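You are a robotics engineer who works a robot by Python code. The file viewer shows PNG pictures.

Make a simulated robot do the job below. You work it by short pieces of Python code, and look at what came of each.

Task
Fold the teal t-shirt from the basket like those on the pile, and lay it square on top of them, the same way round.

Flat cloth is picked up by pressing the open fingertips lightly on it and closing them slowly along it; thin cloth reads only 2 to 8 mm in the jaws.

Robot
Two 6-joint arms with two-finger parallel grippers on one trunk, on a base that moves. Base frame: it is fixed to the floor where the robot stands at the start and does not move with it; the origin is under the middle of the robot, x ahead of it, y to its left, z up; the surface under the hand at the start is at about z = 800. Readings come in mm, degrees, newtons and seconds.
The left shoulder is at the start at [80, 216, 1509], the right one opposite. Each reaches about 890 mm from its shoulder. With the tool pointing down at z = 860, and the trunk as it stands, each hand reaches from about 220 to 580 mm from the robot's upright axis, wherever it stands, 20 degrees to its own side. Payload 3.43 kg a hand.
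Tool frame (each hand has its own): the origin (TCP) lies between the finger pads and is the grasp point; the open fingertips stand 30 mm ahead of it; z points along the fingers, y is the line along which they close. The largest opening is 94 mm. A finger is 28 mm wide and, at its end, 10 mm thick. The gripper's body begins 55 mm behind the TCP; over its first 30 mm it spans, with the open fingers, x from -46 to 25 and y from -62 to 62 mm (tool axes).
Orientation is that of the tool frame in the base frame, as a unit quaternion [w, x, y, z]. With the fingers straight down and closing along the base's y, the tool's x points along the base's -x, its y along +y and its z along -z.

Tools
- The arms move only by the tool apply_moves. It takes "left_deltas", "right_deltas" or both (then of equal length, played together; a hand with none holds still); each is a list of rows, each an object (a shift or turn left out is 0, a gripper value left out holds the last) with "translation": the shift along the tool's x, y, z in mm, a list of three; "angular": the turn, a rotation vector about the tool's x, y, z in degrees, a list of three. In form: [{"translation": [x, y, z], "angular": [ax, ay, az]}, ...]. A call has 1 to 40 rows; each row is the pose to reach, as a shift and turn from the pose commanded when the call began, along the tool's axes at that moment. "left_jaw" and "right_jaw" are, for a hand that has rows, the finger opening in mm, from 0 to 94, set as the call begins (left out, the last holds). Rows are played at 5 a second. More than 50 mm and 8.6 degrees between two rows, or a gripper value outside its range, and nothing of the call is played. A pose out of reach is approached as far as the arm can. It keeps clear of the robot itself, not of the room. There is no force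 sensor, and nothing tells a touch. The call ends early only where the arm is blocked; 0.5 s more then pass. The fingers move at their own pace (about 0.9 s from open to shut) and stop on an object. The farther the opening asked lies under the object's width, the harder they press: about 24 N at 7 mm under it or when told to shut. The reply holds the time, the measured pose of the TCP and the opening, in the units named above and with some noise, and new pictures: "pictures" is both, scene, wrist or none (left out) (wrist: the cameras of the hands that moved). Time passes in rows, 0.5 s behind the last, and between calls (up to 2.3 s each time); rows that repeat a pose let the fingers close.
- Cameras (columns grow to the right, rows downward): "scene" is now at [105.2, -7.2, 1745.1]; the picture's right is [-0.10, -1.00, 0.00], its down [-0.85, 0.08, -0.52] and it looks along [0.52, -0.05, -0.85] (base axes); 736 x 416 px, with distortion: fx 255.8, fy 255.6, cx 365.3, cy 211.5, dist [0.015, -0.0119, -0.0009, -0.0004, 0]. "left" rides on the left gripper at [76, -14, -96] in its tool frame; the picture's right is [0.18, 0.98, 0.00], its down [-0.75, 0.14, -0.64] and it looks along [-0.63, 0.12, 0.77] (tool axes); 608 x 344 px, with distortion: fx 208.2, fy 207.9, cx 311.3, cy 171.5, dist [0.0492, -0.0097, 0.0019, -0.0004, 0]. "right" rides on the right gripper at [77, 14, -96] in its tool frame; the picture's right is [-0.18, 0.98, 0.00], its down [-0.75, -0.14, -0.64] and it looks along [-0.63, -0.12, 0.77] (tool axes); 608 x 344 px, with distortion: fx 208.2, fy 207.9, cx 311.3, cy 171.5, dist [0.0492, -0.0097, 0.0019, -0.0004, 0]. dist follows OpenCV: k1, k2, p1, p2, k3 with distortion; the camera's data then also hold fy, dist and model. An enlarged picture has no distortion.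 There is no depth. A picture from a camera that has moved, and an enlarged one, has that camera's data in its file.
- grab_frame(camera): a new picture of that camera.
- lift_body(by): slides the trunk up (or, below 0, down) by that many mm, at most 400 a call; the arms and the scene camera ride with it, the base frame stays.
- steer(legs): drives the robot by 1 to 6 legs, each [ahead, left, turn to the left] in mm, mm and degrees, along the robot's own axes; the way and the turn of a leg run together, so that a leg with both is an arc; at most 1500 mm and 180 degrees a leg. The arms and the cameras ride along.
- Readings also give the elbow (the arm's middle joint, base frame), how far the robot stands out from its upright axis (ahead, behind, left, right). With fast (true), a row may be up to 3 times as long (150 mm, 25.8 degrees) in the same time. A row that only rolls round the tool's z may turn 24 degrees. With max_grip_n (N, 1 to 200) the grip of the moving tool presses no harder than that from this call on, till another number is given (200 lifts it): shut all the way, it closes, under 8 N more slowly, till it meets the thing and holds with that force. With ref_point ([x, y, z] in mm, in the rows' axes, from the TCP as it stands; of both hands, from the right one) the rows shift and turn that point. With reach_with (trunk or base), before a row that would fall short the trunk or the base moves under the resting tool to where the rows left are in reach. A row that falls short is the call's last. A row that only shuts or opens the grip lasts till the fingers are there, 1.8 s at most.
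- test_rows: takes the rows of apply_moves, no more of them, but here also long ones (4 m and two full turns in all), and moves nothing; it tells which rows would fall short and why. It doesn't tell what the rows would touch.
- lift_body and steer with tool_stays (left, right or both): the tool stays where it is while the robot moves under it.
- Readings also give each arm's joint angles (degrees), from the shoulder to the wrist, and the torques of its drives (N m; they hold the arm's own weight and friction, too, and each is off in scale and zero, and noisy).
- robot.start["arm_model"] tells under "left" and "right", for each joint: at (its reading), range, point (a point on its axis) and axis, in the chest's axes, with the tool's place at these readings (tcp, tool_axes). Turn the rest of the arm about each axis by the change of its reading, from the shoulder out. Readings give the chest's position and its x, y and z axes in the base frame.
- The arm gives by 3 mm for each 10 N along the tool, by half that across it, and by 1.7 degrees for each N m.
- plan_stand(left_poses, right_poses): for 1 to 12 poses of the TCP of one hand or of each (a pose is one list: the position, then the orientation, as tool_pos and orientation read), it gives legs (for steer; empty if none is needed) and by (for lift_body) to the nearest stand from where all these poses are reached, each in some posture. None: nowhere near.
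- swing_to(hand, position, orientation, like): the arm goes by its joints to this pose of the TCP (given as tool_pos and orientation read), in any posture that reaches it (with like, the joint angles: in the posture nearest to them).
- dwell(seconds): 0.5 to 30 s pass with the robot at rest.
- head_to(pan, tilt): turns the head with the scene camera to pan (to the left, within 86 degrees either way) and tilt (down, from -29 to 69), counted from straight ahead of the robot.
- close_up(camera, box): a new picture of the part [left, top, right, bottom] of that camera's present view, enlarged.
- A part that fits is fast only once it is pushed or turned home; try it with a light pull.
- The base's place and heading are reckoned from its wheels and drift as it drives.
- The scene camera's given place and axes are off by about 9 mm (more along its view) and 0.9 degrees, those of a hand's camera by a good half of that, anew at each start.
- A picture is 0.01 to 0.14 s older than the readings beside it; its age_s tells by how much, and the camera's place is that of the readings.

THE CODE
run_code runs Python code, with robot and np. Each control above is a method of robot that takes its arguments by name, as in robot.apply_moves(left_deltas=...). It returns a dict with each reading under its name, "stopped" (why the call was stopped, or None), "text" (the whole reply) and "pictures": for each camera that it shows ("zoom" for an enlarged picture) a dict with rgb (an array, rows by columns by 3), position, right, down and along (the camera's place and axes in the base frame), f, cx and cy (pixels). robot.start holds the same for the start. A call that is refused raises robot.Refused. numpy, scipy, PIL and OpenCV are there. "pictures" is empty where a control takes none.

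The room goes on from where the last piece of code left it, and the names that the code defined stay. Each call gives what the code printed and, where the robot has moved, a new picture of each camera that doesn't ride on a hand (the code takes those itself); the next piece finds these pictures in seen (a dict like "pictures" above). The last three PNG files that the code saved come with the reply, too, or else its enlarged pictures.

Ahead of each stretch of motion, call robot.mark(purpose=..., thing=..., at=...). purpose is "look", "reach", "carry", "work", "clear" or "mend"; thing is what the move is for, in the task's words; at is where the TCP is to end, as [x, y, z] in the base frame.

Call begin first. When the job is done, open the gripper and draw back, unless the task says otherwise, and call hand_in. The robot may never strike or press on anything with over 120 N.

Request:
begin()

```text
The code runs in /workdir/runs/start0.
time_s: 0.0
left_tool_pos: [630.9, 91.2, 1103.9]
left_orientation: [0.0, 0.0, 1.0, -0.001]
left_opening: 93.9
left_joint angles: [-12.7, 37.9, 0.0, 70.5, 0.0, -108.4, 12.7]
left_joint torques: [-0.54, 18.55, -0.88, 6.92, 0.08, -0.04, -0.11]
left_elbow: [323.7, 158.5, 1245.9]
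right_tool_pos: [481.2, -352.5, 1059.8]
right_orientation: [-0.001, 0.001, 1.0, 0.0]
right_opening: 93.8
right_joint angles: [18.8, 13.4, 0.0, 101.4, 0.0, -114.8, -18.9]
right_joint torques: [-0.2, 7.95, -0.16, 6.77, -0.01, -0.05, -0.03]
right_elbow: [193.6, -253.3, 1167.2]
trunk travel left (down, up): [-840.0, 0.0]
robot x, y, heading: [1.2, 2.4, 0.0]
stands out: [677.0, 332.0, 304.0, 415.0]
chest position: [0.1, 0.4, 1507.6]
chest axes: [[1.0, 0.0, -0.0003], [0.0, 1.0, 0.0001], [0.0003, -0.0001, 1.0]]
head pan, tilt: [-5.5, 58.4]
at 0 s; pictures: scene
```

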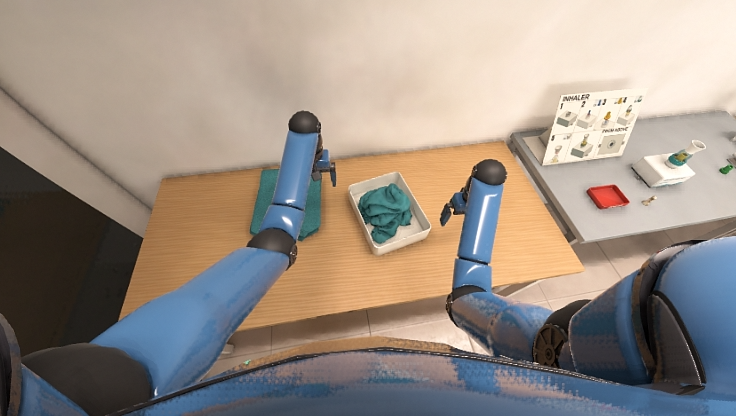

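```python
import json, cv2
from PIL import Image
print(robot.start.keys())
print({k:v for k,v in robot.start.items() if k not in ('pictures','text')})
def save(p,name,scale=1):
    im=Image.fromarray(p['rgb'])
    if scale!=1: im=im.resize((int(im.width*scale),int(im.height*scale)),Image.LANCZOS)
    im.save(name)
def info(p): return {k:v for k,v in p.items() if k!='rgb'}
r=robot.grab_frame(camera='left'); L0=r['pictures']['left']; print(info(L0)); save(L0,'l.png',2)
r=robot.grab_frame(camera='right'); R0=r['pictures']['right']; print(info(R0)); save(R0,'r.png',2)
r=robot.close_up(camera='scene',box=[220,130,460,280]); Z0=r['pictures']['zoom']; print(info(Z0), Z0['rgb'].shape); save(Z0,'z.png')
S0=robot.start['pictures']['scene']; print(info(S0))
```

```text
dict_keys(['stopped', 'text', 'time_s', 'left_tool_pos', 'left_orientation', 'left_opening', 'left_joint angles', 'left_joint torques', 'left_elbow', 'right_tool_pos', 'right_orientation', 'right_opening', 'right_joint angles', 'right_joint torques', 'right_elbow', 'trunk travel left (down, up)', 'robot x, y, heading', 'stands out', 'chest position', 'chest axes', 'head pan, tilt', 'pictures', 'arm_model'])
{'stopped': None, 'time_s': 0.0, 'left_tool_pos': [630.9, 91.2, 1103.9], 'left_orientation': [0.0, 0.0, 1.0, -0.001], 'left_opening': 93.9, 'left_joint angles': [-12.7, 37.9, 0.0, 70.5, 0.0, -108.4, 12.7], 'left_joint torques': [-0.54, 18.55, -0.88, 6.92, 0.08, -0.04, -0.11], 'left_elbow': [323.7, 158.5, 1245.9], 'right_tool_pos': [481.2, -352.5, 1059.8], 'right_orientation': [-0.001, 0.001, 1.0, 0.0], 'right_opening': 93.8, 'right_joint angles': [18.8, 13.4, 0.0, 101.4, 0.0, -114.8, -18.9], 'right_joint torques': [-0.2, 7.95, -0.16, 6.77, -0.01, -0.05, -0.03], 'right_elbow': [193.6, -253.3, 1167.2], 'trunk travel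 left (down, up)': [-840.0, 0.0], 'robot x, y, heading': [1.2, 2.4, 0.0], 'stands out': [677.0, 332.0, 304.0, 415.0], 'chest position': [0.1, 0.4, 1507.6], 'chest axes': [[1.0, 0.0, -0.0003], [0.0, 1.0, 0.0001], [0.0003, -0.0001, 1.0]], 'head pan, tilt': [-5.5, 58.4], 'arm_model': {'left': {'at': [-12.69, 37.86, 0.0, 70.49, -0.01, -108.35, 12.69], 'range': [[-107.0, 107.0], [-66.0, 124.0], [0.0, 0.0], [2.0, 147.0], [-164.0, 164.0], [-115.0, 115.0], [-172.0, 172.0]], 'point': [[79.6, 215.7, 102.1], [79.6, 215.7, 0.2], [144.7, 201.1, -85.6], [325.2, 160.4, -263.2], [430.6, 136.7, -266.3], [630.6, 91.6, -198.2], [630.6, 91.6, -268.2]], 'axis': [[-0.0003, 0.0001, 1.0], [-0.2197, -0.9756, 0.0], [0.0, 0.0, 0.0], [-0.2197, -0.9756, 0.0], [-0.9259, 0.2085, -0.3151], [-0.2197, -0.9756, -0.0001], [-0.0003, -0.0001, 1.0]], 'slides': [False, False, False, False, False, False, False], 'tcp': [630.6, 91.6, -403.2], 'tool_axes': [[-1.0, 0.0, -0.0003], [0.0, 1.0, 0.0001], [0.0003, 0.0001, -1.0]]}, 'right': {'at': [18.85, 13.41, 0.0, 101.43, -0.01, -114.84, -18.85], 'range': [[-107.0, 107.0], [-66.0, 124.0], [0.0, 0.0], [2.0, 147.0], [-164.0, 164.0], [-115.0, 115.0], [-172.0, 172.0]], 'point': [[79.6, -215.5, 102.1], [79.6, -215.5, 0.2], [103.5, -223.7, -105.5], [193.3, -254.4, -343.7], [295.3, -289.2, -334.5], [480.7, -352.5, -243.8], [480.8, -352.5, -313.8]], 'axis': [[0.0003, -0.0001, -1.0], [-0.323, -0.9464, 0.0], [0.0, 0.0, 0.0], [-0.323, -0.9464, 0.0], [0.8587, -0.2931, 0.4204], [-0.3231, -0.9464, 0.0001], [0.0003, -0.0002, -1.0]], 'slides': [False, False, False, False, False, False, False], 'tcp': [480.8, -352.5, -448.8], 'tool_axes': [[-1.0, 0.0, -0.0003], [0.0, 1.0, -0.0002], [0.0003, -0.0002, -1.0]]}}}
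{'position': array([ 554.5,   77.6, 1200.6]), 'right': array([-1.846e-01,  9.828e-01,  6.000e-04]), 'down': array([0.7528, 0.1409, 0.643 ]), 'along': array([ 0.6318,  0.1191, -0.7658]), 'f': 208.2, 'cx': 311.3, 'cy': 171.5, 'fy': 207.9, 'dist': array([ 0.0492, -0.0097,  0.0019, -0.0004,  0.    ]), 'model': 'radial', 'age_s': 0.081}
{'position': array([ 405.6, -338.6, 1155. ]), 'right': array([1.851e-01, 9.827e-01, 4.000e-04]), 'down': array([ 0.7525, -0.142 ,  0.643 ]), 'along': array([ 0.632 , -0.1187, -0.7658]), 'f': 208.2, 'cx': 311.3, 'cy': 171.5, 'fy': 207.9, 'dist': array([ 0.0492, -0.0097,  0.0019, -0.0004,  0.    ]), 'model': 'radial', 'age_s': 0.08}
{'position': array([ 105.2,   -7.2, 1745.1]), 'right': array([-0.095 , -0.9955,  0.    ]), 'down': array([-0.8481,  0.081 , -0.5236]), 'along': array([ 0.5213, -0.0497, -0.852 ]), 'f': 710.1, 'cx': 437.6, 'cy': 225.7, 'age_s': 0.1} (416, 736, 3)
{'position': array([ 105.2,   -7.2, 1745.1]), 'right': array([-0.095 , -0.9955,  0.    ]), 'down': array([-0.8481,  0.081 , -0.5236]), 'along': array([ 0.5213, -0.0497, -0.852 ]), 'f': 255.8, 'cx': 365.3, 'cy': 211.5, 'fy': 255.6, 'dist': array([ 0.015 , -0.0119, -0.0009, -0.0004,  0.    ]), 'model': 'radial', 'age_s': 0.1}
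at 0 s; pictures: l.png, r.png, z.png
```

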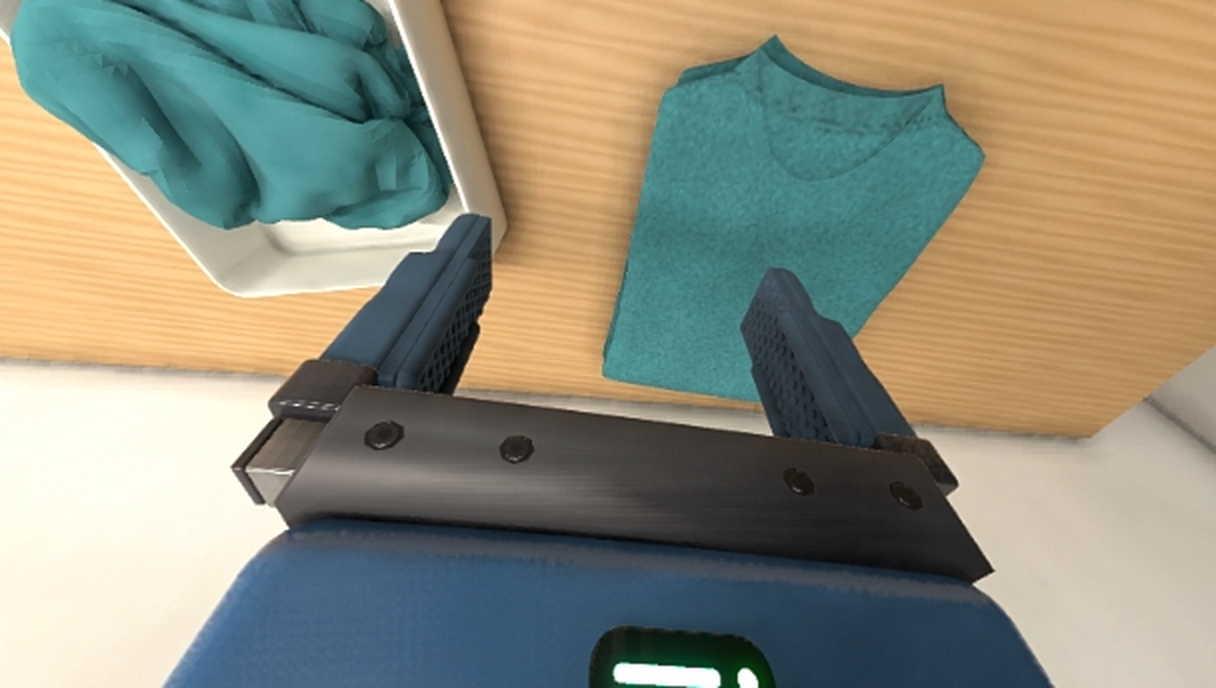

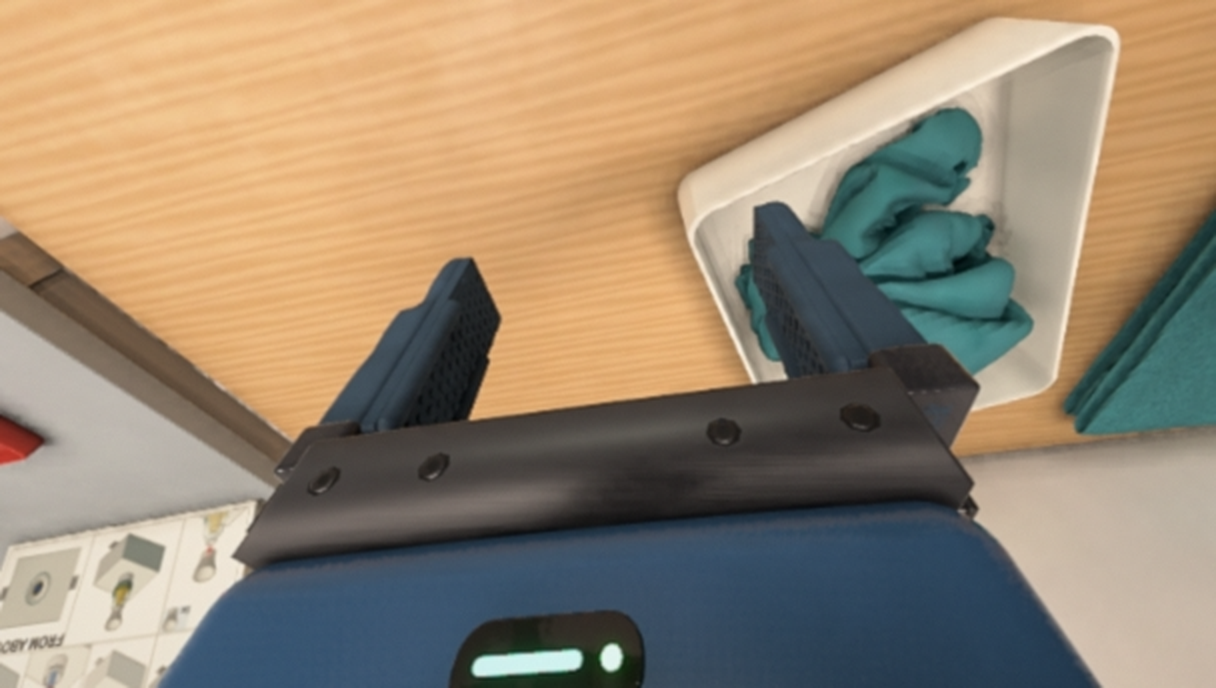

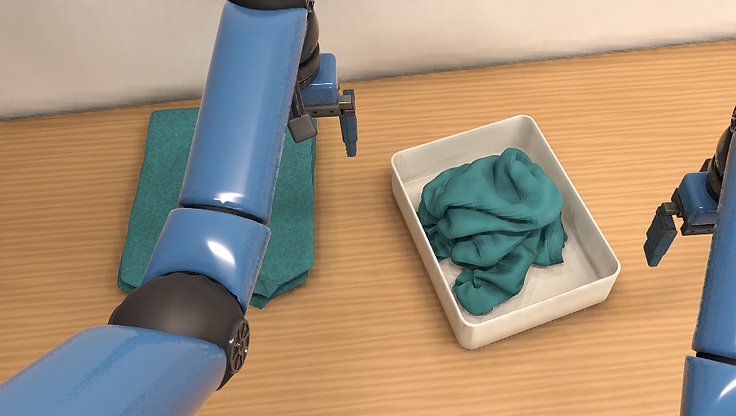

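```python
from scipy.spatial.transform import Rotation as Rot, Slerp
def Kd(p):
    K=np.array([[p['f'],0,p['cx']],[0,p.get('fy',p['f']),p['cy']],[0,0,1.]]); d=np.array(p.get('dist',np.zeros(5)),float); return K,d
def Rc(p): return np.array([p['right'],p['down'],p['along']],float)
def ray(p,uv):
    K,d=Kd(p); n=cv2.undistortPoints(np.array(uv,float).reshape(-1,1,2),K,d).reshape(-1,2)
    v=np.c_[n,np.ones(len(n))]@Rc(p); return v/np.linalg.norm(v,axis=1)[:,None]
def onz(p,uv,z=800):
    v=ray(p,uv); o=np.array(p['position']); t=(z-o[2])/v[:,2]; return o+v*t[:,None]
def proj(p,P):
    K,d=Kd(p); c=(np.array(P,float).reshape(-1,3)-p['position'])@Rc(p).T
    x=c[:,0]/c[:,2]; y=c[:,1]/c[:,2]; r2=x*x+y*y
    k=1+d[0]*r2+d[1]*r2**2+d[4]*r2**3
    xd=x*k+2*d[2]*x*y+d[3]*(r2+2*x*x); yd=y*k+d[2]*(r2+2*y*y)+2*d[3]*x*y
    uv=np.c_[K[0,0]*xd+K[0,2],K[1,1]*yd+K[1,2]]
    uv[(c[:,2]<=0)|(r2>4)]=-1000
    return uv
def tri(obs):
    A=np.zeros((3,3));b=np.zeros(3);rs=[]
    for p,uv in obs:
        v=ray(p,uv)[0];M=np.eye(3)-np.outer(v,v);A+=M;b+=M@p['position'];rs.append((M,p['position']))
    X=np.linalg.solve(A,b); return X,[round(float(np.linalg.norm(M@(X-o))),1) for M,o in rs]
def top(p,name=None,xr=(200,1000),yr=(-700,800),z=800,s=1.0,grid=100):
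    xs=np.arange(xr[1],xr[0],-1/s); ys=np.arange(yr[1],yr[0],-1/s)
    X,Y=np.meshgrid(xs,ys,indexing='ij')
    uv=proj(p,np.c_[X.ravel(),Y.ravel(),np.full(X.size,z)]).reshape(X.shape+(2,)).astype(np.float32)
    im=cv2.remap(np.ascontiguousarray(p['rgb']),uv[...,0],uv[...,1],cv2.INTER_CUBIC)
    if grid:
        ov=im.copy()
        for x in range(int(np.ceil(xr[0]/grid)*grid),xr[1]+1,grid):
            r=int((xr[1]-x)*s); cv2.line(ov,(0,r),(im.shape[1],r),(255,255,255),1); cv2.putText(im,str(x),(2,r-2),0,0.45,(255,0,0),1); cv2.putText(ov,str(x),(2,r-2),0,0.45,(255,0,0),1)
        for y in range(int(np.ceil(yr[0]/grid)*grid),yr[1]+1,grid):
            c=int((yr[1]-y)*s); cv2.line(ov,(c,0),(c,im.shape[0]),(255,255,255),1); cv2.putText(im,str(y),(c+2,12),0,0.45,(255,0,0),1); cv2.putText(ov,str(y),(c+2,12),0,0.45,(255,0,0),1)
        im=cv2.addWeighted(im,0.7,ov,0.3,0)
    if name: Image.fromarray(im).save(name)
    return im
top(S0,'t1.png');top(L0,'t2.png',xr=(450,950),yr=(-200,450),s=1.6,z=820,grid=50)
r=robot.close_up(camera='left',box=[280,0,520,210]); ZL0=r['pictures']['zoom']; save(ZL0,'z.png',2)
```

```text
at 0 s; pictures: t1.png, t2.png, z.png
```

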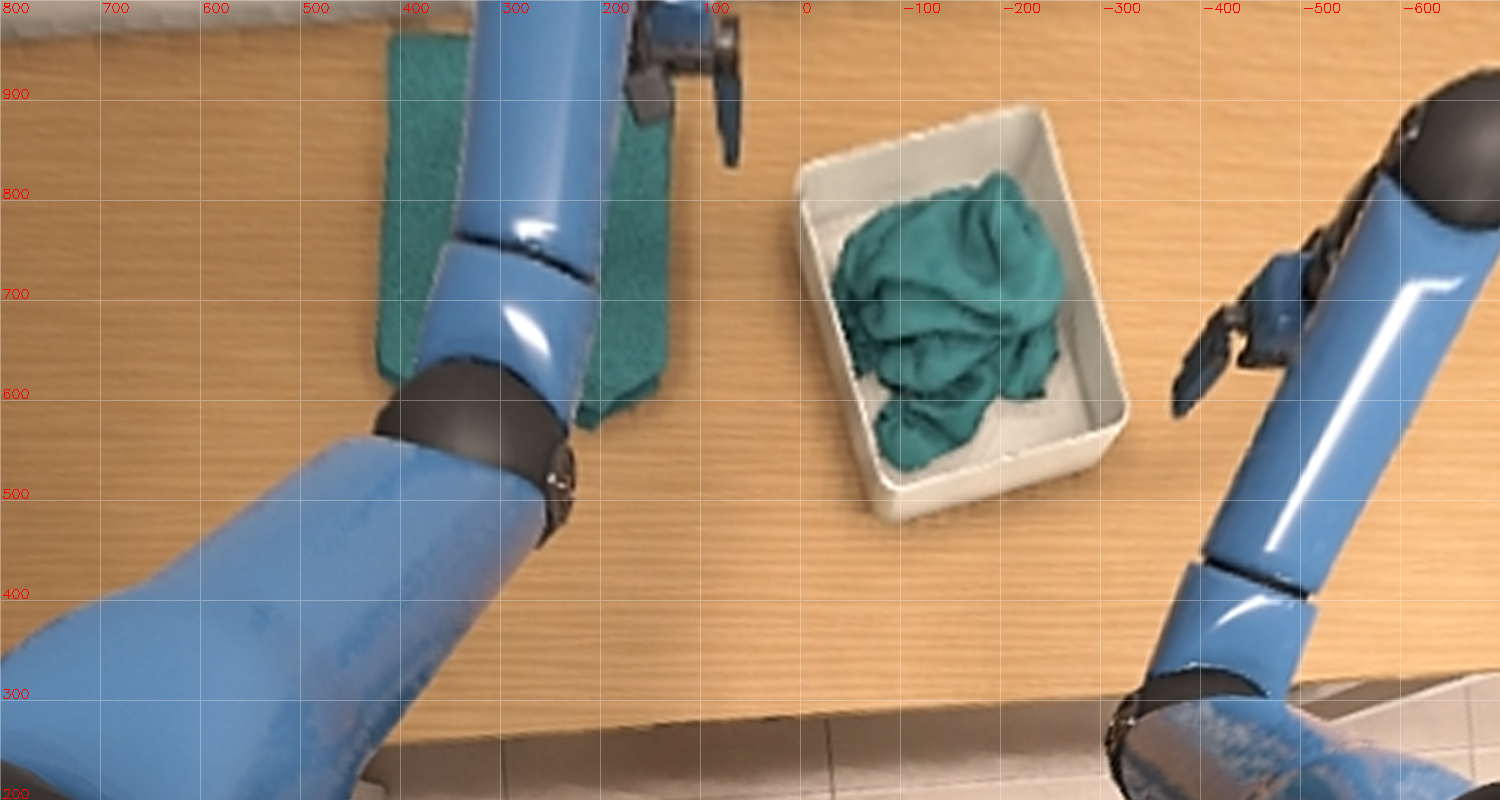

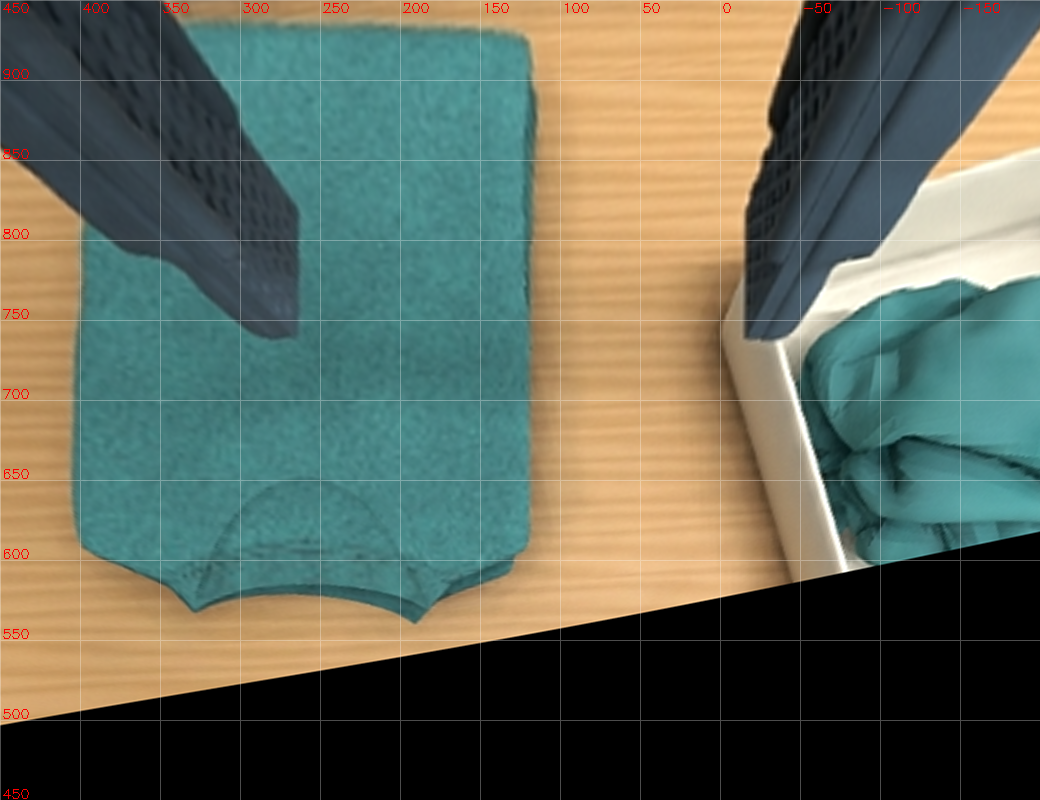

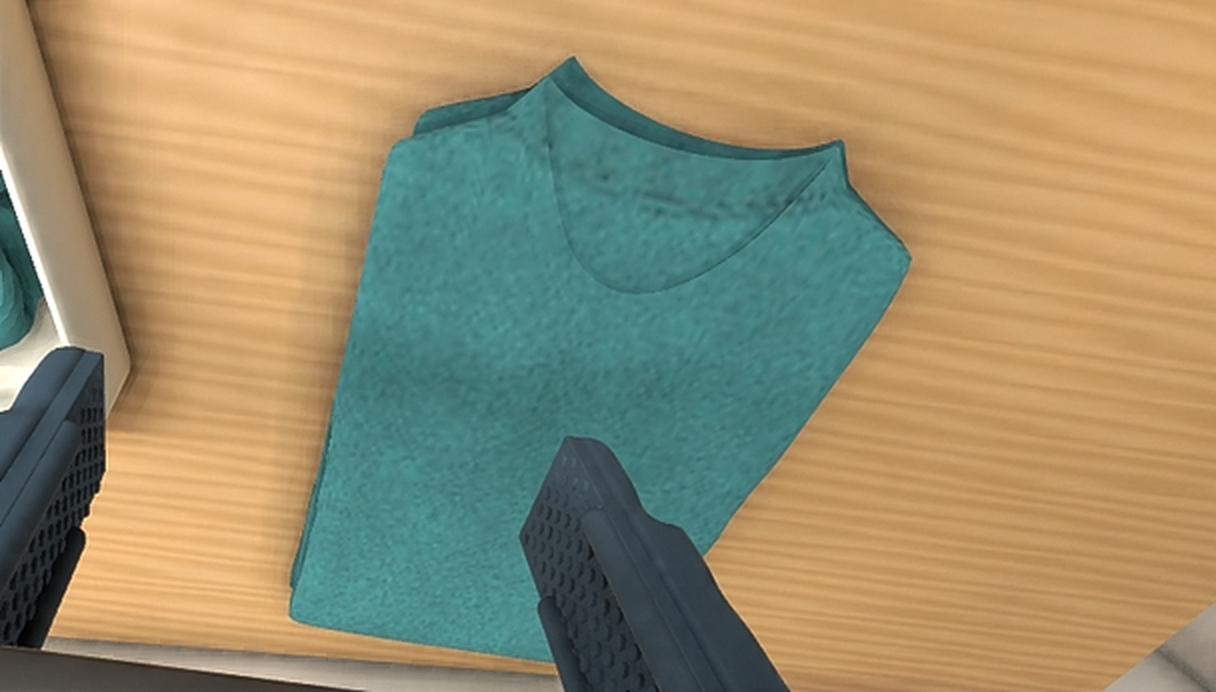

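```python
top(S0,'t1.png',xr=(100,1150),yr=(-900,1000),s=0.75)
print(onz(S0,[[162,179],[506,141],[583,270],[119,319],[250,329]],800))
r=robot.close_up(camera='scene',box=[340,165,440,260]); Z1=r['pictures']['zoom']; save(Z1,'z.png',2)
r=robot.close_up(camera='right',box=[500,80,608,230]); Z2=r['pictures']['zoom']; save(Z2,'z2.png',2)
```

```text
[[ 950.5335073   866.42377546  800.        ]
 [1041.77695175 -831.03935311  800.        ]
 [ 345.08066758 -858.97346349  800.        ]
 [ 330.62863925  821.70698671  800.        ]
 [ 256.82579506  368.69885411  800.        ]]
at 0 s; pictures: t1.png, z.png, z2.png
```

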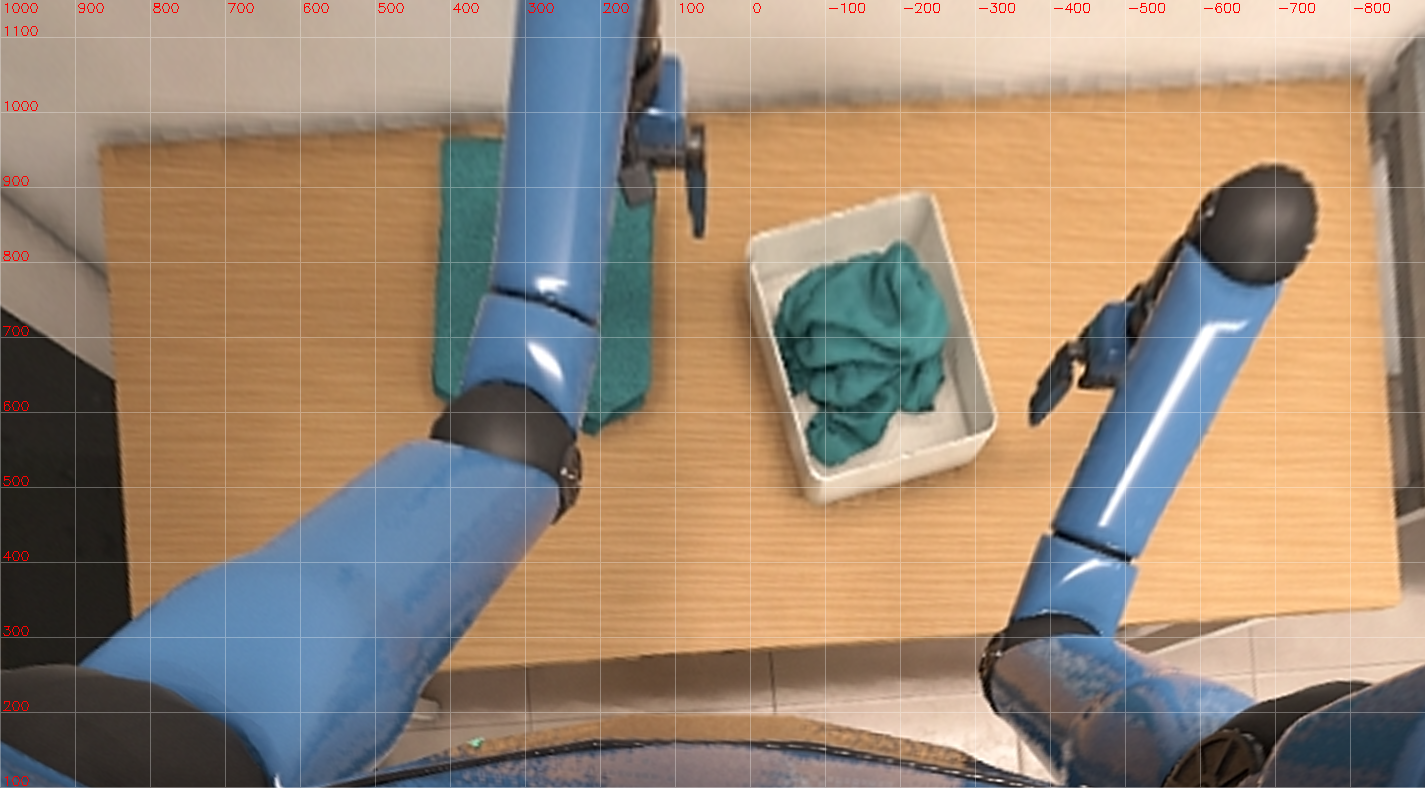

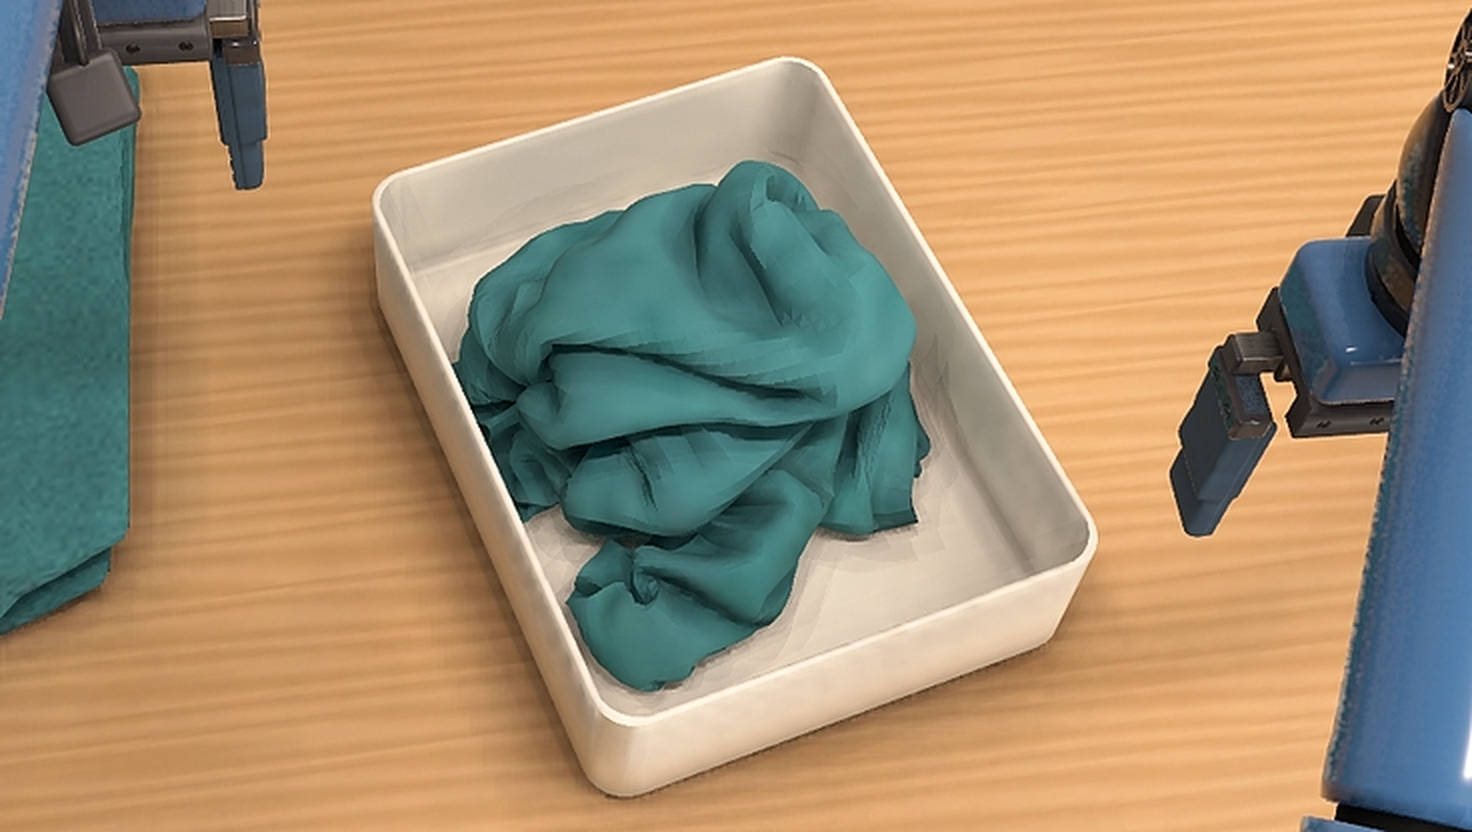

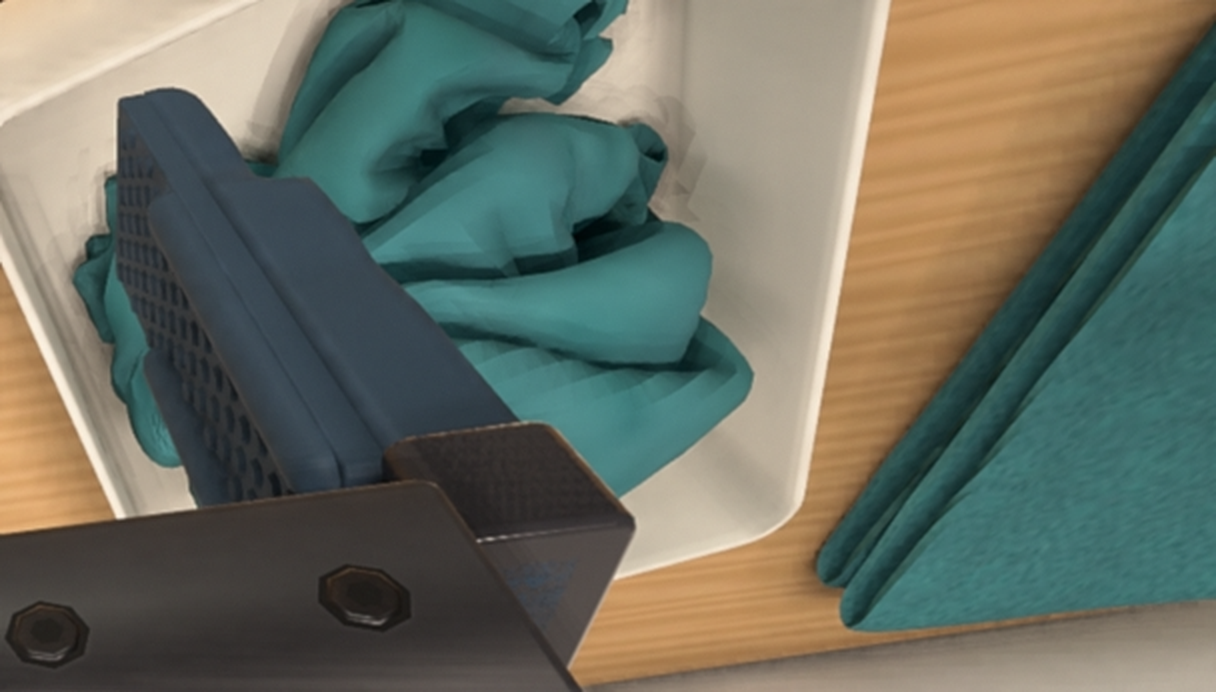

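```python
def zoom(cam,box,name=None,scale=1):
    p=robot.close_up(camera=cam,box=[int(b) for b in box])['pictures']['zoom']
    if name: save(p,name,scale)
    return p
Z3=zoom('scene',[355,195,425,245],'z.png',2)
Z4=zoom('right',[400,45,520,135],'z2.png',2)
Z5=zoom('left',[0,0,240,135],'z3.png',2)
```

```text
at 0 s; pictures: z.png, z2.png, z3.png
```

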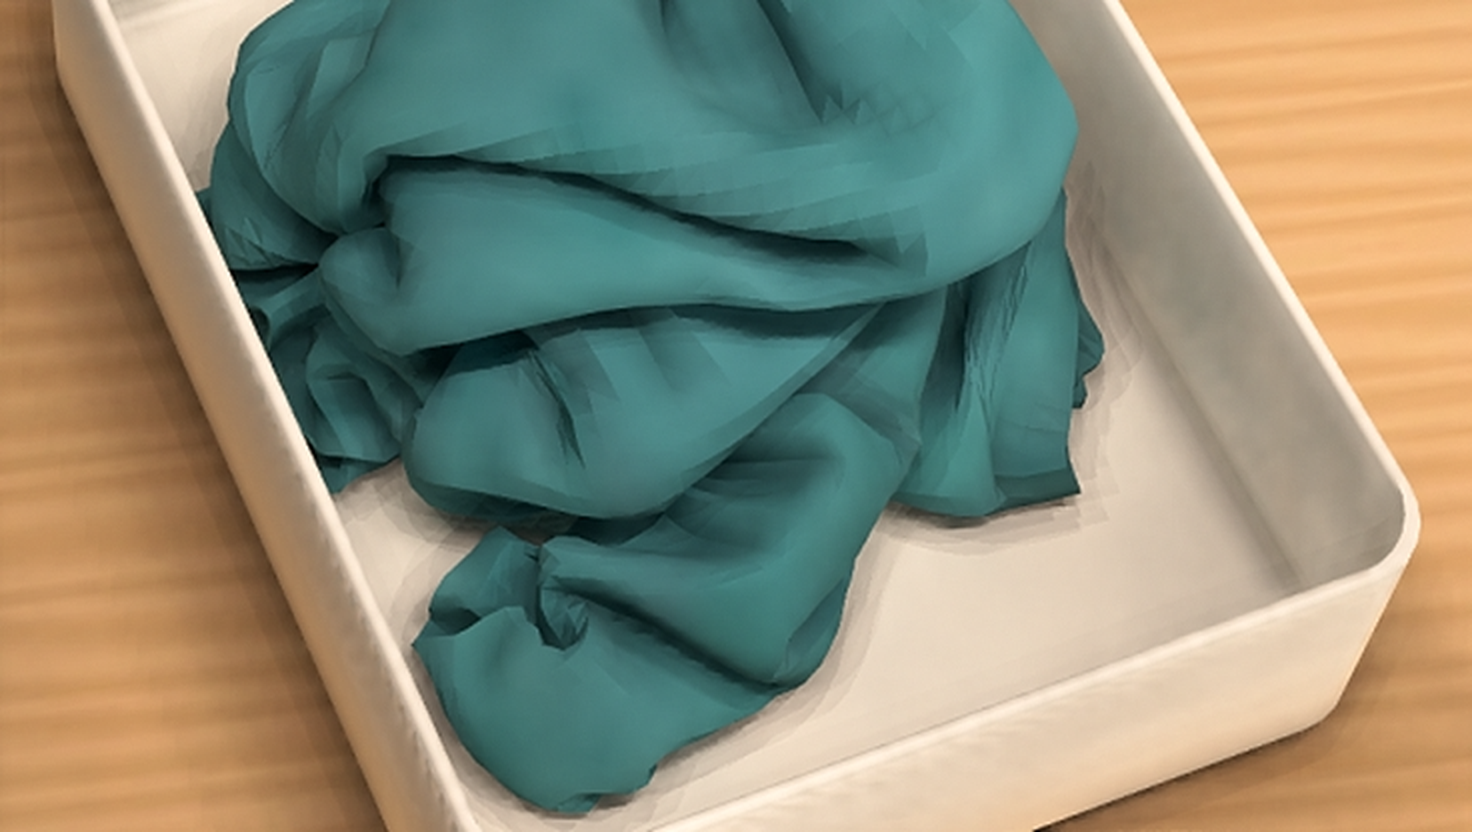

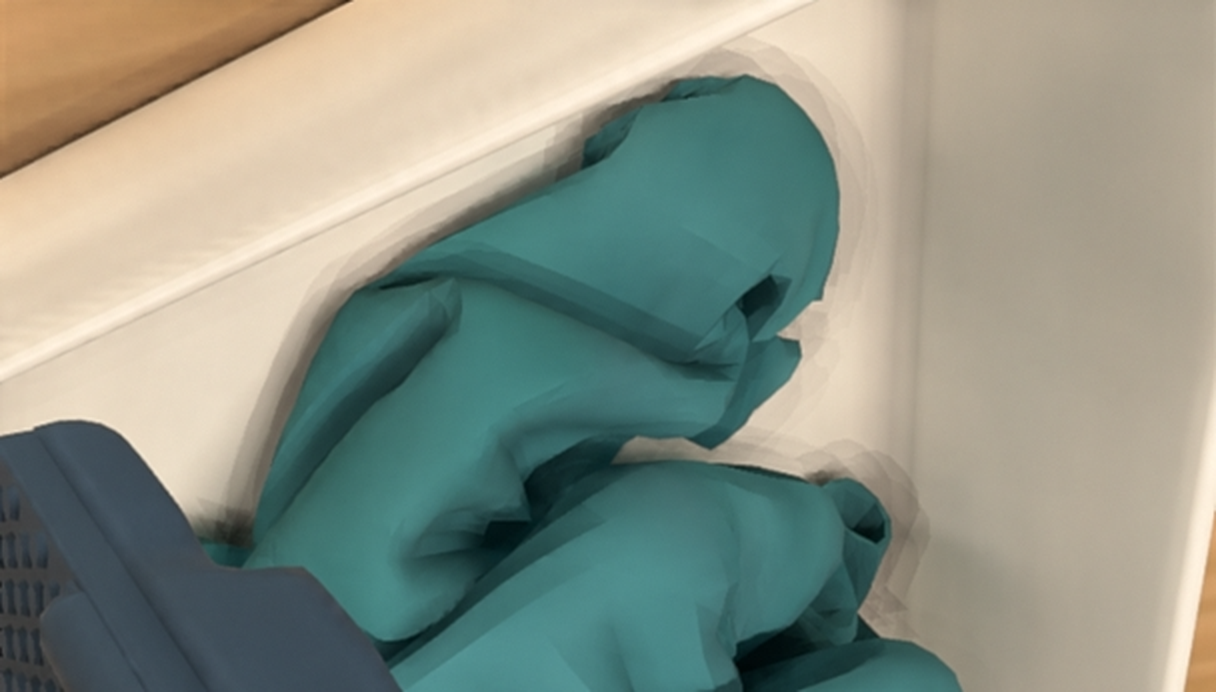

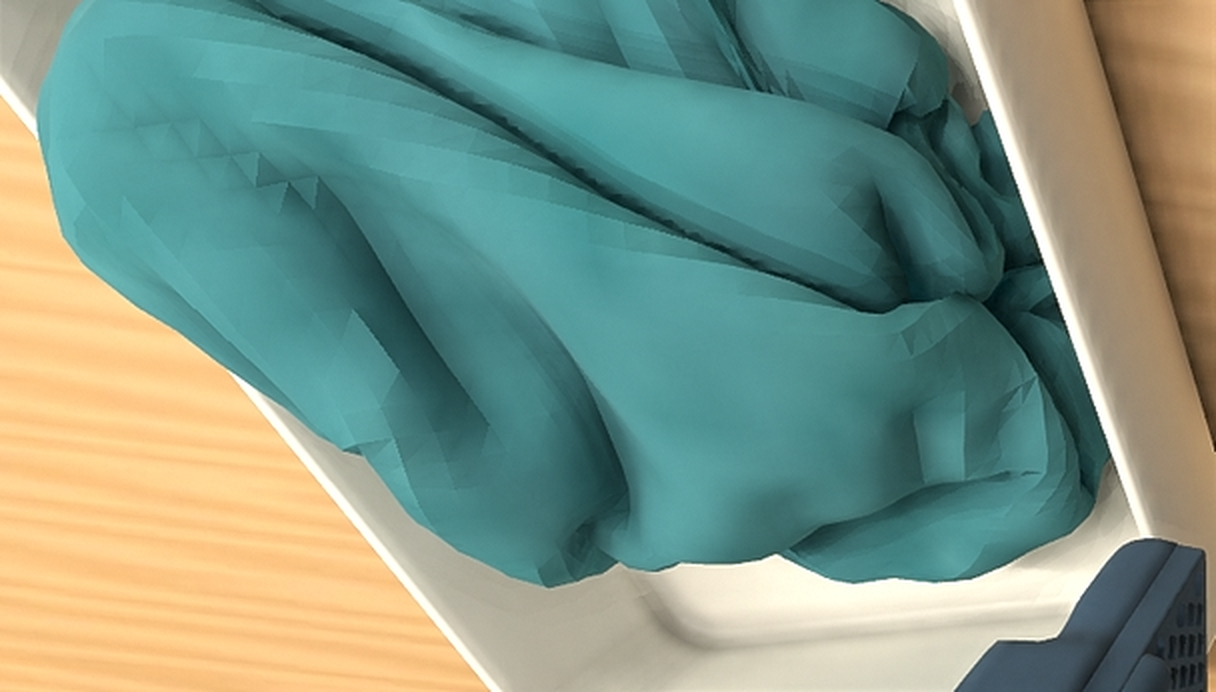

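```python
# basket rim corners (scene zoom Z1 at 2x ; right cam R0 at 2x ; left cam L0 at 2x)
h=lambda u,v:[(u+.5)/2-.5,(v+.5)/2-.5]
print('near-left rim',tri([(Z1,h(622,724)),(R0,h(1113,33))]))
print('near-right rim',tri([(Z1,h(1096,545)),(R0,h(692,222))]))
print('far-left rim',tri([(Z1,h(378,188)),(R0,h(1052,386))]))
print('far-right rim',tri([(Z1,h(805,58)),(L0,h(232,295))]))
print('sleeve pt',tri([(Z3,h(414,645)),(Z4,h(822,299))]))
print('sleeve pt2',tri([(Z3,h(498,527)),(Z4,h(710,449))]))
print('sleeve pt3',tri([(Z3,h(545,545)),(Z4,h(728,400))]))
print('heap',tri([(Z3,h(826,108)),(Z5,h(290,185))]))
print('pile corner',tri([(Z1,h(127,535)),(ZL0,h(396,145))]), tri([(Z1,h(138,72)),(ZL0,h(294,620)),(Z2,h(848,628))]))
print('pile lower corner',tri([(Z1,h(108,580)),(ZL0,h(425,110))]))
AM=robot.start['arm_model']
def fk(side,q,allpts=False):
    m=AM[side]; R=np.eye(3); t=np.zeros(3); pts=[]
    for i in range(7):
        p=np.array(m['point'][i]); a=np.array(m['axis'][i])
        pts.append(R@p+t)
        if np.linalg.norm(a)<.5: continue
        Ri=Rot.from_rotvec(a/np.linalg.norm(a)*np.radians(q[i]-m['at'][i])).as_matrix()
        t=R@(p-Ri@p)+t; R=R@Ri
    P=R@np.array(m['tcp'])+t; T=R@np.array(m['tool_axes']).T
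    return (P,T,pts) if allpts else (P,T)
from scipy.optimize import least_squares
IDX=[0,1,3,4,5,6]
def ik(side,P,R,chest,q0=None,heading=0):
    Rh=Rot.from_euler('z',heading,degrees=True).as_matrix()
    P=Rh.T@(np.array(P,float)-chest); R=Rh.T@R
    q0=np.array(AM[side]['at'] if q0 is None else q0,float); rg=np.array(AM[side]['range'])[IDX]
    def f(x):
        q=np.zeros(7);q[IDX]=x;p,T=fk(side,q)
        return np.r_[p-P,200*Rot.from_matrix(T@R.T).as_rotvec()]
    s=least_squares(f,np.clip(q0[IDX],rg[:,0]+.1,rg[:,1]-.1),bounds=(rg[:,0],rg[:,1]),x_scale=10)
    q=np.zeros(7);q[IDX]=s.x
    pts=fk(side,q,True)[2]
    return q.round(1),round(float(np.linalg.norm(s.fun)),1),(Rh@pts[3]+chest).round()
print(fk('left',[0,0,0,0,0,0,0],True))
```

```text
near-left rim (array([478.04381632, -86.2672069 , 870.62386554]), [2.0, 2.0])
near-right rim (array([ 551.38065012, -311.10731181,  850.15721936]), [3.6, 3.6])
far-left rim (array([ 7.65933724e+02, -1.36050004e-01,  8.73345270e+02]), [3.1, 3.1])
far-right rim (array([ 821.31462606, -217.87714828,  885.74489528]), [0.5, 0.5])
sleeve pt (array([574.87361948, -74.27273574, 792.87249249]), [2.6, 2.6])
sleeve pt2 (array([599.07860255, -97.56817353, 806.03499851]), [2.6, 2.6])
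sleeve pt3 (array([ 582.37673741, -106.94470777,  821.64322629]), [4.7, 4.7])
heap (array([ 637.59083846, -173.83100565,  932.38297107]), [1.0, 1.0])
pile corner (array([604.29996823, 122.34351786, 846.25950352]), [2.6, 2.6]) (array([912.03315795, 121.92163535, 824.62862632]), [12.4, 9.0, 4.5])
pile lower corner (array([591.14241221, 133.72963291, 828.91874985]), [2.5, 2.5])
(array([  79.82189679,  215.59689075, -884.86307616]), array([[-1.00000001e+00, -7.96169926e-05,  2.56062791e-04],
       [-7.96563169e-05,  1.00000000e+00, -3.63916340e-05],
       [-2.56059890e-04, -3.64120204e-05, -1.00000002e+00]]), [array([ 79.6, 215.7, 102.1]), array([7.95985082e+01, 2.15693036e+02, 2.00000249e-01]), array([  79.61249858,  215.74431521, -108.48673848]), array([ 116.6944957 ,  215.67525209, -362.26502896]), array([  79.74000681,  215.7036175 , -463.82695562]), array([  79.82885124,  215.62929797, -679.86307895]), array([  79.82782724,  215.61530685, -749.86307754])])
at 0 s; pictures: none, as the robot has not moved
```

```python
a=top(Z1,None,xr=(450,700),yr=(-260,-10),z=825,s=3,grid=50); b=top(R0,None,xr=(450,700),yr=(-260,-10),z=825,s=3,grid=50)
Image.fromarray(np.hstack([a,b])).save('t1.png')
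ST=robot.start
def Q2R(q): return Rot.from_quat([q[1],q[2],q[3],q[0]]).as_matrix()
def R2Q(R):
    q=Rot.from_matrix(R).as_quat(); return [float(q[3]),float(q[0]),float(q[1]),float(q[2])]
def pose(side): return np.array(ST[side+'_tool_pos'],float),Q2R(ST[side+'_orientation'])
RD=np.diag([-1.,1,-1])
def ori(yaw=0,pitch=0,roll=0):
    """yaw: heading of the lean; pitch: 0 = fingers down, 90 = horizontal along heading; roll about the fingers (left turn seen from above when down)"""
    return Rot.from_euler('z',yaw,degrees=True).as_matrix()@Rot.from_euler('y',-pitch,degrees=True).as_matrix()@Rot.from_euler('z',roll,degrees=True).as_matrix()@RD
def upd(r):
    global ST
    ST={**ST,**{k:v for k,v in r.items() if k not in('pictures',)}}
    return r
def show(r=None):
    s=ST
    if s.get('stopped'): print('STOPPED',s['stopped'], s['text'][:600])
    for sd in('left','right'): print(sd,s[sd+'_tool_pos'],'open',s[sd+'_opening'],'q',s[sd+'_joint angles'],'tq',s[sd+'_joint torques'],'elb',s[sd+'_elbow'])
    print('t',s['time_s'],'chest',s['chest position'],'base',s['robot x, y, heading'],'head',s['head pan, tilt'])
from scipy.interpolate import PchipInterpolator
def curves(side,wps,T,start=None):
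    P0,R0_=start if start is not None else pose(side)
    Ps=[P0];Rs=[R0_]
    for w in wps:
        Ps.append(np.array(w[0],float) if w[0] is not None else Ps[-1]); Rs.append(w[1] if w[1] is not None else Rs[-1])
    return np.array(Ps),Rs
def plan(left=None,right=None,v=40,w=7.5,smooth=True,ease=True):
    """waypoint lists [(pos,R),...] (equal length if both) -> world poses per row"""
    H={s:curves(s,x,None) for s,x in(('left',left),('right',right)) if x}
    n=len(next(iter(H.values()))[0]); vs=np.broadcast_to(v,(n-1,))
    T=[0]
    for i in range(n-1):
        d=max(max(np.linalg.norm(P[i+1]-P[i])/vs[i],np.degrees(Rot.from_matrix(R[i].T@R[i+1]).magnitude())/w) for P,R in H.values())
        T.append(T[-1]+max(d,.3))
    T=np.array(T); tt=np.linspace(0,T[-1],2000); D={}
    for s,(P,R) in H.items():
        pp=PchipInterpolator(T,P)(tt) if smooth and n>2 else np.array([np.interp(tt,T,P[:,k]) for k in range(3)]).T
        D[s]=(pp,Slerp(T,Rot.from_matrix(R))(tt))
    seg=np.clip(np.searchsorted(T,tt[1:])-1,0,n-2)
    c=np.zeros(len(tt)-1)+1e-6
    for pp,rr in D.values():
        c=np.maximum(c,np.linalg.norm(np.diff(pp,axis=0),axis=1)/vs[seg]); c=np.maximum(c,np.degrees((rr[:-1].inv()*rr[1:]).magnitude())/w)
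    C=np.r_[0,np.cumsum(c)]
    if ease and C[-1]>2.5:
        N=int(np.ceil(C[-1]+1)); st=np.ones(N); st[0]=st[-1]=.5
    else:
        N=max(1,int(np.ceil(C[-1]))); st=np.ones(N)
    u=np.cumsum(st)/st.sum()*C[-1]; idx=np.clip(np.searchsorted(C,u-1e-9),0,len(tt)-1)
    return {s:[(pp[i],rr[int(i)].as_matrix()) for i in idx] for s,(pp,rr) in D.items()}
def torows(side,poses):
    P0,R0_=pose(side)
    return [{'translation':[float(x) for x in R0_.T@(P-P0)],'angular':[float(x) for x in Rot.from_matrix(R0_.T@R).as_rotvec(degrees=True)]} for P,R in poses]
def test(pl):
    n=len(next(iter(pl.values()))); k=int(np.ceil(n/40))
    kw={s+'_deltas':torows(s,p[::-1][::k][::-1]) for s,p in pl.items()}
    r=robot.test_rows(**kw); print(n,'rows:',r['text'][:900]); return r
def play(pl,lj=None,rj=None,**kw):
    n=len(next(iter(pl.values()))); k=int(np.ceil(n/40)); m=int(np.ceil(n/k))
    for i in range(0,n,m):
        a={s+'_deltas':torows(s,p[i:i+m]) for s,p in pl.items()}
        if lj is not None and 'left' in pl: a['left_jaw']=lj
        if rj is not None and 'right' in pl: a['right_jaw']=rj
        r=upd(robot.apply_moves(**a,**kw))
        if r['stopped']: print('STOPPED',r['stopped'],r['text'][:800]); break
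    return r
def go(left=None,right=None,lj=None,rj=None,v=40,w=7.5,smooth=True,**kw):
    return play(plan(left,right,v,w,smooth),lj,rj,**kw)
def jaw(lj=None,rj=None,n=1,**kw):
    a={}
    z=[{'translation':[0,0,0]}]*n
    if lj is not None: a.update(left_deltas=z,left_jaw=lj)
    if rj is not None: a.update(right_deltas=z,right_jaw=rj)
    return upd(robot.apply_moves(**a,**kw))
def grab(cam,name=None,scale=2):
    p=robot.grab_frame(camera=cam)['pictures'][cam]
    if name: save(p,name,scale)
    return p
def mark(purpose,thing,at): robot.mark(purpose=purpose,thing=thing,at=[float(x) for x in at])
ch=np.array(ST['chest position'])
for P,R in [((550,-110,840),ori(0,0)),((550,-110,840),ori(10,15)),((500,-150,1750),ori(10,90)),((550,-150,1750),ori(10,70)),((550,-150,1800),ori(10,110))]:
    print(P,ik('right',P,R,ch))
```

```text
(550, -110, 840) (array([-12.6,  28.7,   0. ,  37.3,   0. , -66. ,  12.6]), 0.0, array([ 282., -170., 1208.]))
(550, -110, 840) (array([-12.9,  16.4,   0. ,  55.7,  -0.9, -57.2,   3.3]), 0.0, array([ 214., -184., 1171.]))
(500, -150, 1750) (array([  -7.2,   72.9,    0. ,  136.9,    3.4, -115. ,    1.7]), 19.8, array([ 434., -170., 1437.]))
(550, -150, 1750) (array([  -4.4,   76.5,    0. ,  121. ,    8.4, -115. ,    3.1]), 52.2, array([ 440., -187., 1459.]))
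(550, -150, 1800) (array([ -6.4,  69.9,   0. , 129.5,   3.3, -89.4,   1.2]), 0.0, array([ 431., -176., 1418.]))
at 0 s; pictures: t1.png
```

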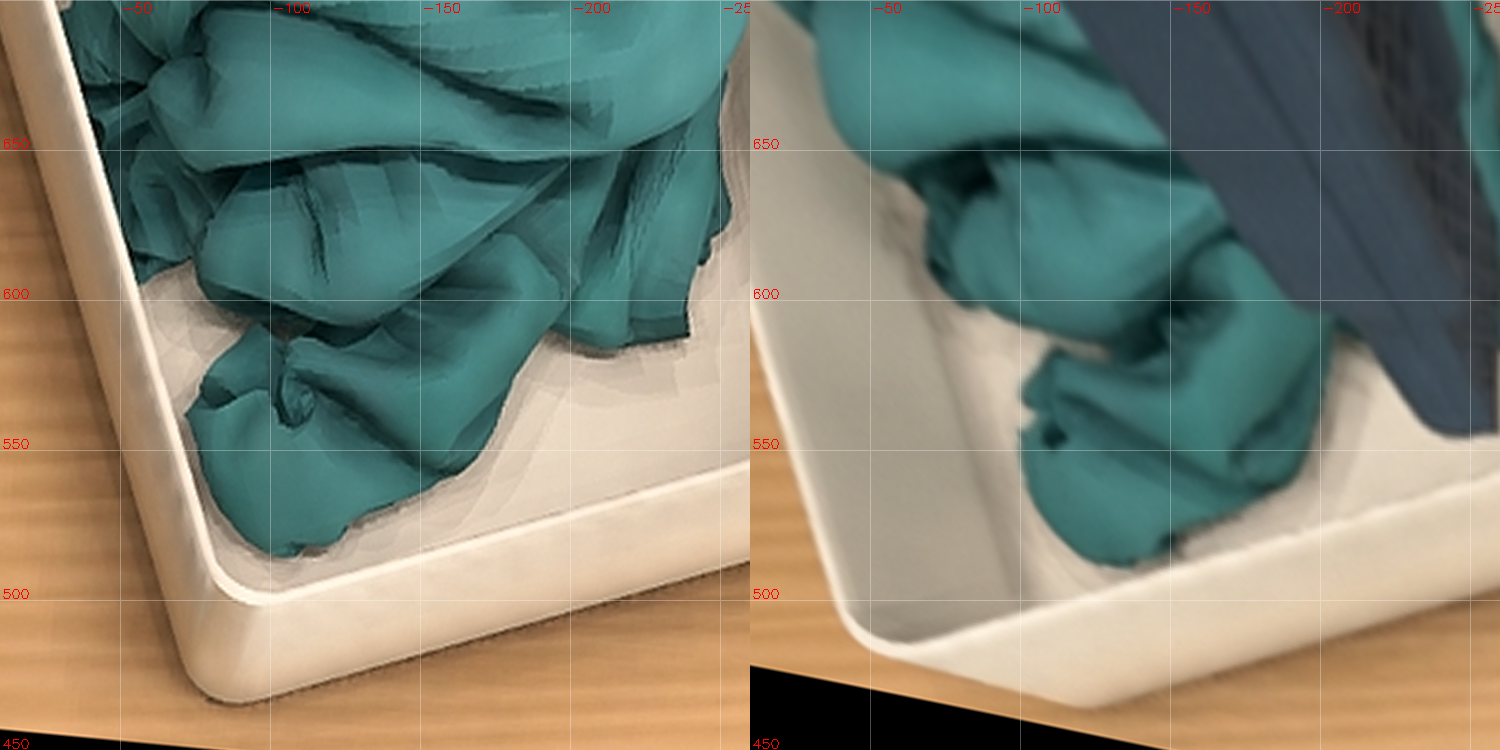

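```python
def tips(side,st=None):
    st=st or ST
    P=np.array(st[side+'_tool_pos']);R=Q2R(st[side+'_orientation']);o=st[side+'_opening']/2
    return np.array([P+R@np.array([x,s*(o+t),30]) for s in(-1,1) for x in(-10,10) for t in (0,10)])
def overlay(p,pts,scale=2,col=(255,0,0)):
    im=cv2.resize(p['rgb'],None,fx=scale,fy=scale,interpolation=cv2.INTER_CUBIC)
    for u in proj(p,pts): cv2.circle(im,(int((u[0]+.5)*scale),int((u[1]+.5)*scale)),2,col,-1)
    return im
T=np.vstack([tips('left'),tips('right')])
Za=zoom('scene',[315,160,355,200]);Zb=zoom('scene',[430,190,470,230])
Image.fromarray(np.vstack([overlay(Za,T,1.5),overlay(Zb,T,1.5)])).save('t1.png')
Image.fromarray(np.vstack([overlay(L0,T),overlay(R0,T)])).save('t2.png')
```

```text
at 0 s; pictures: t1.png, t2.png
```

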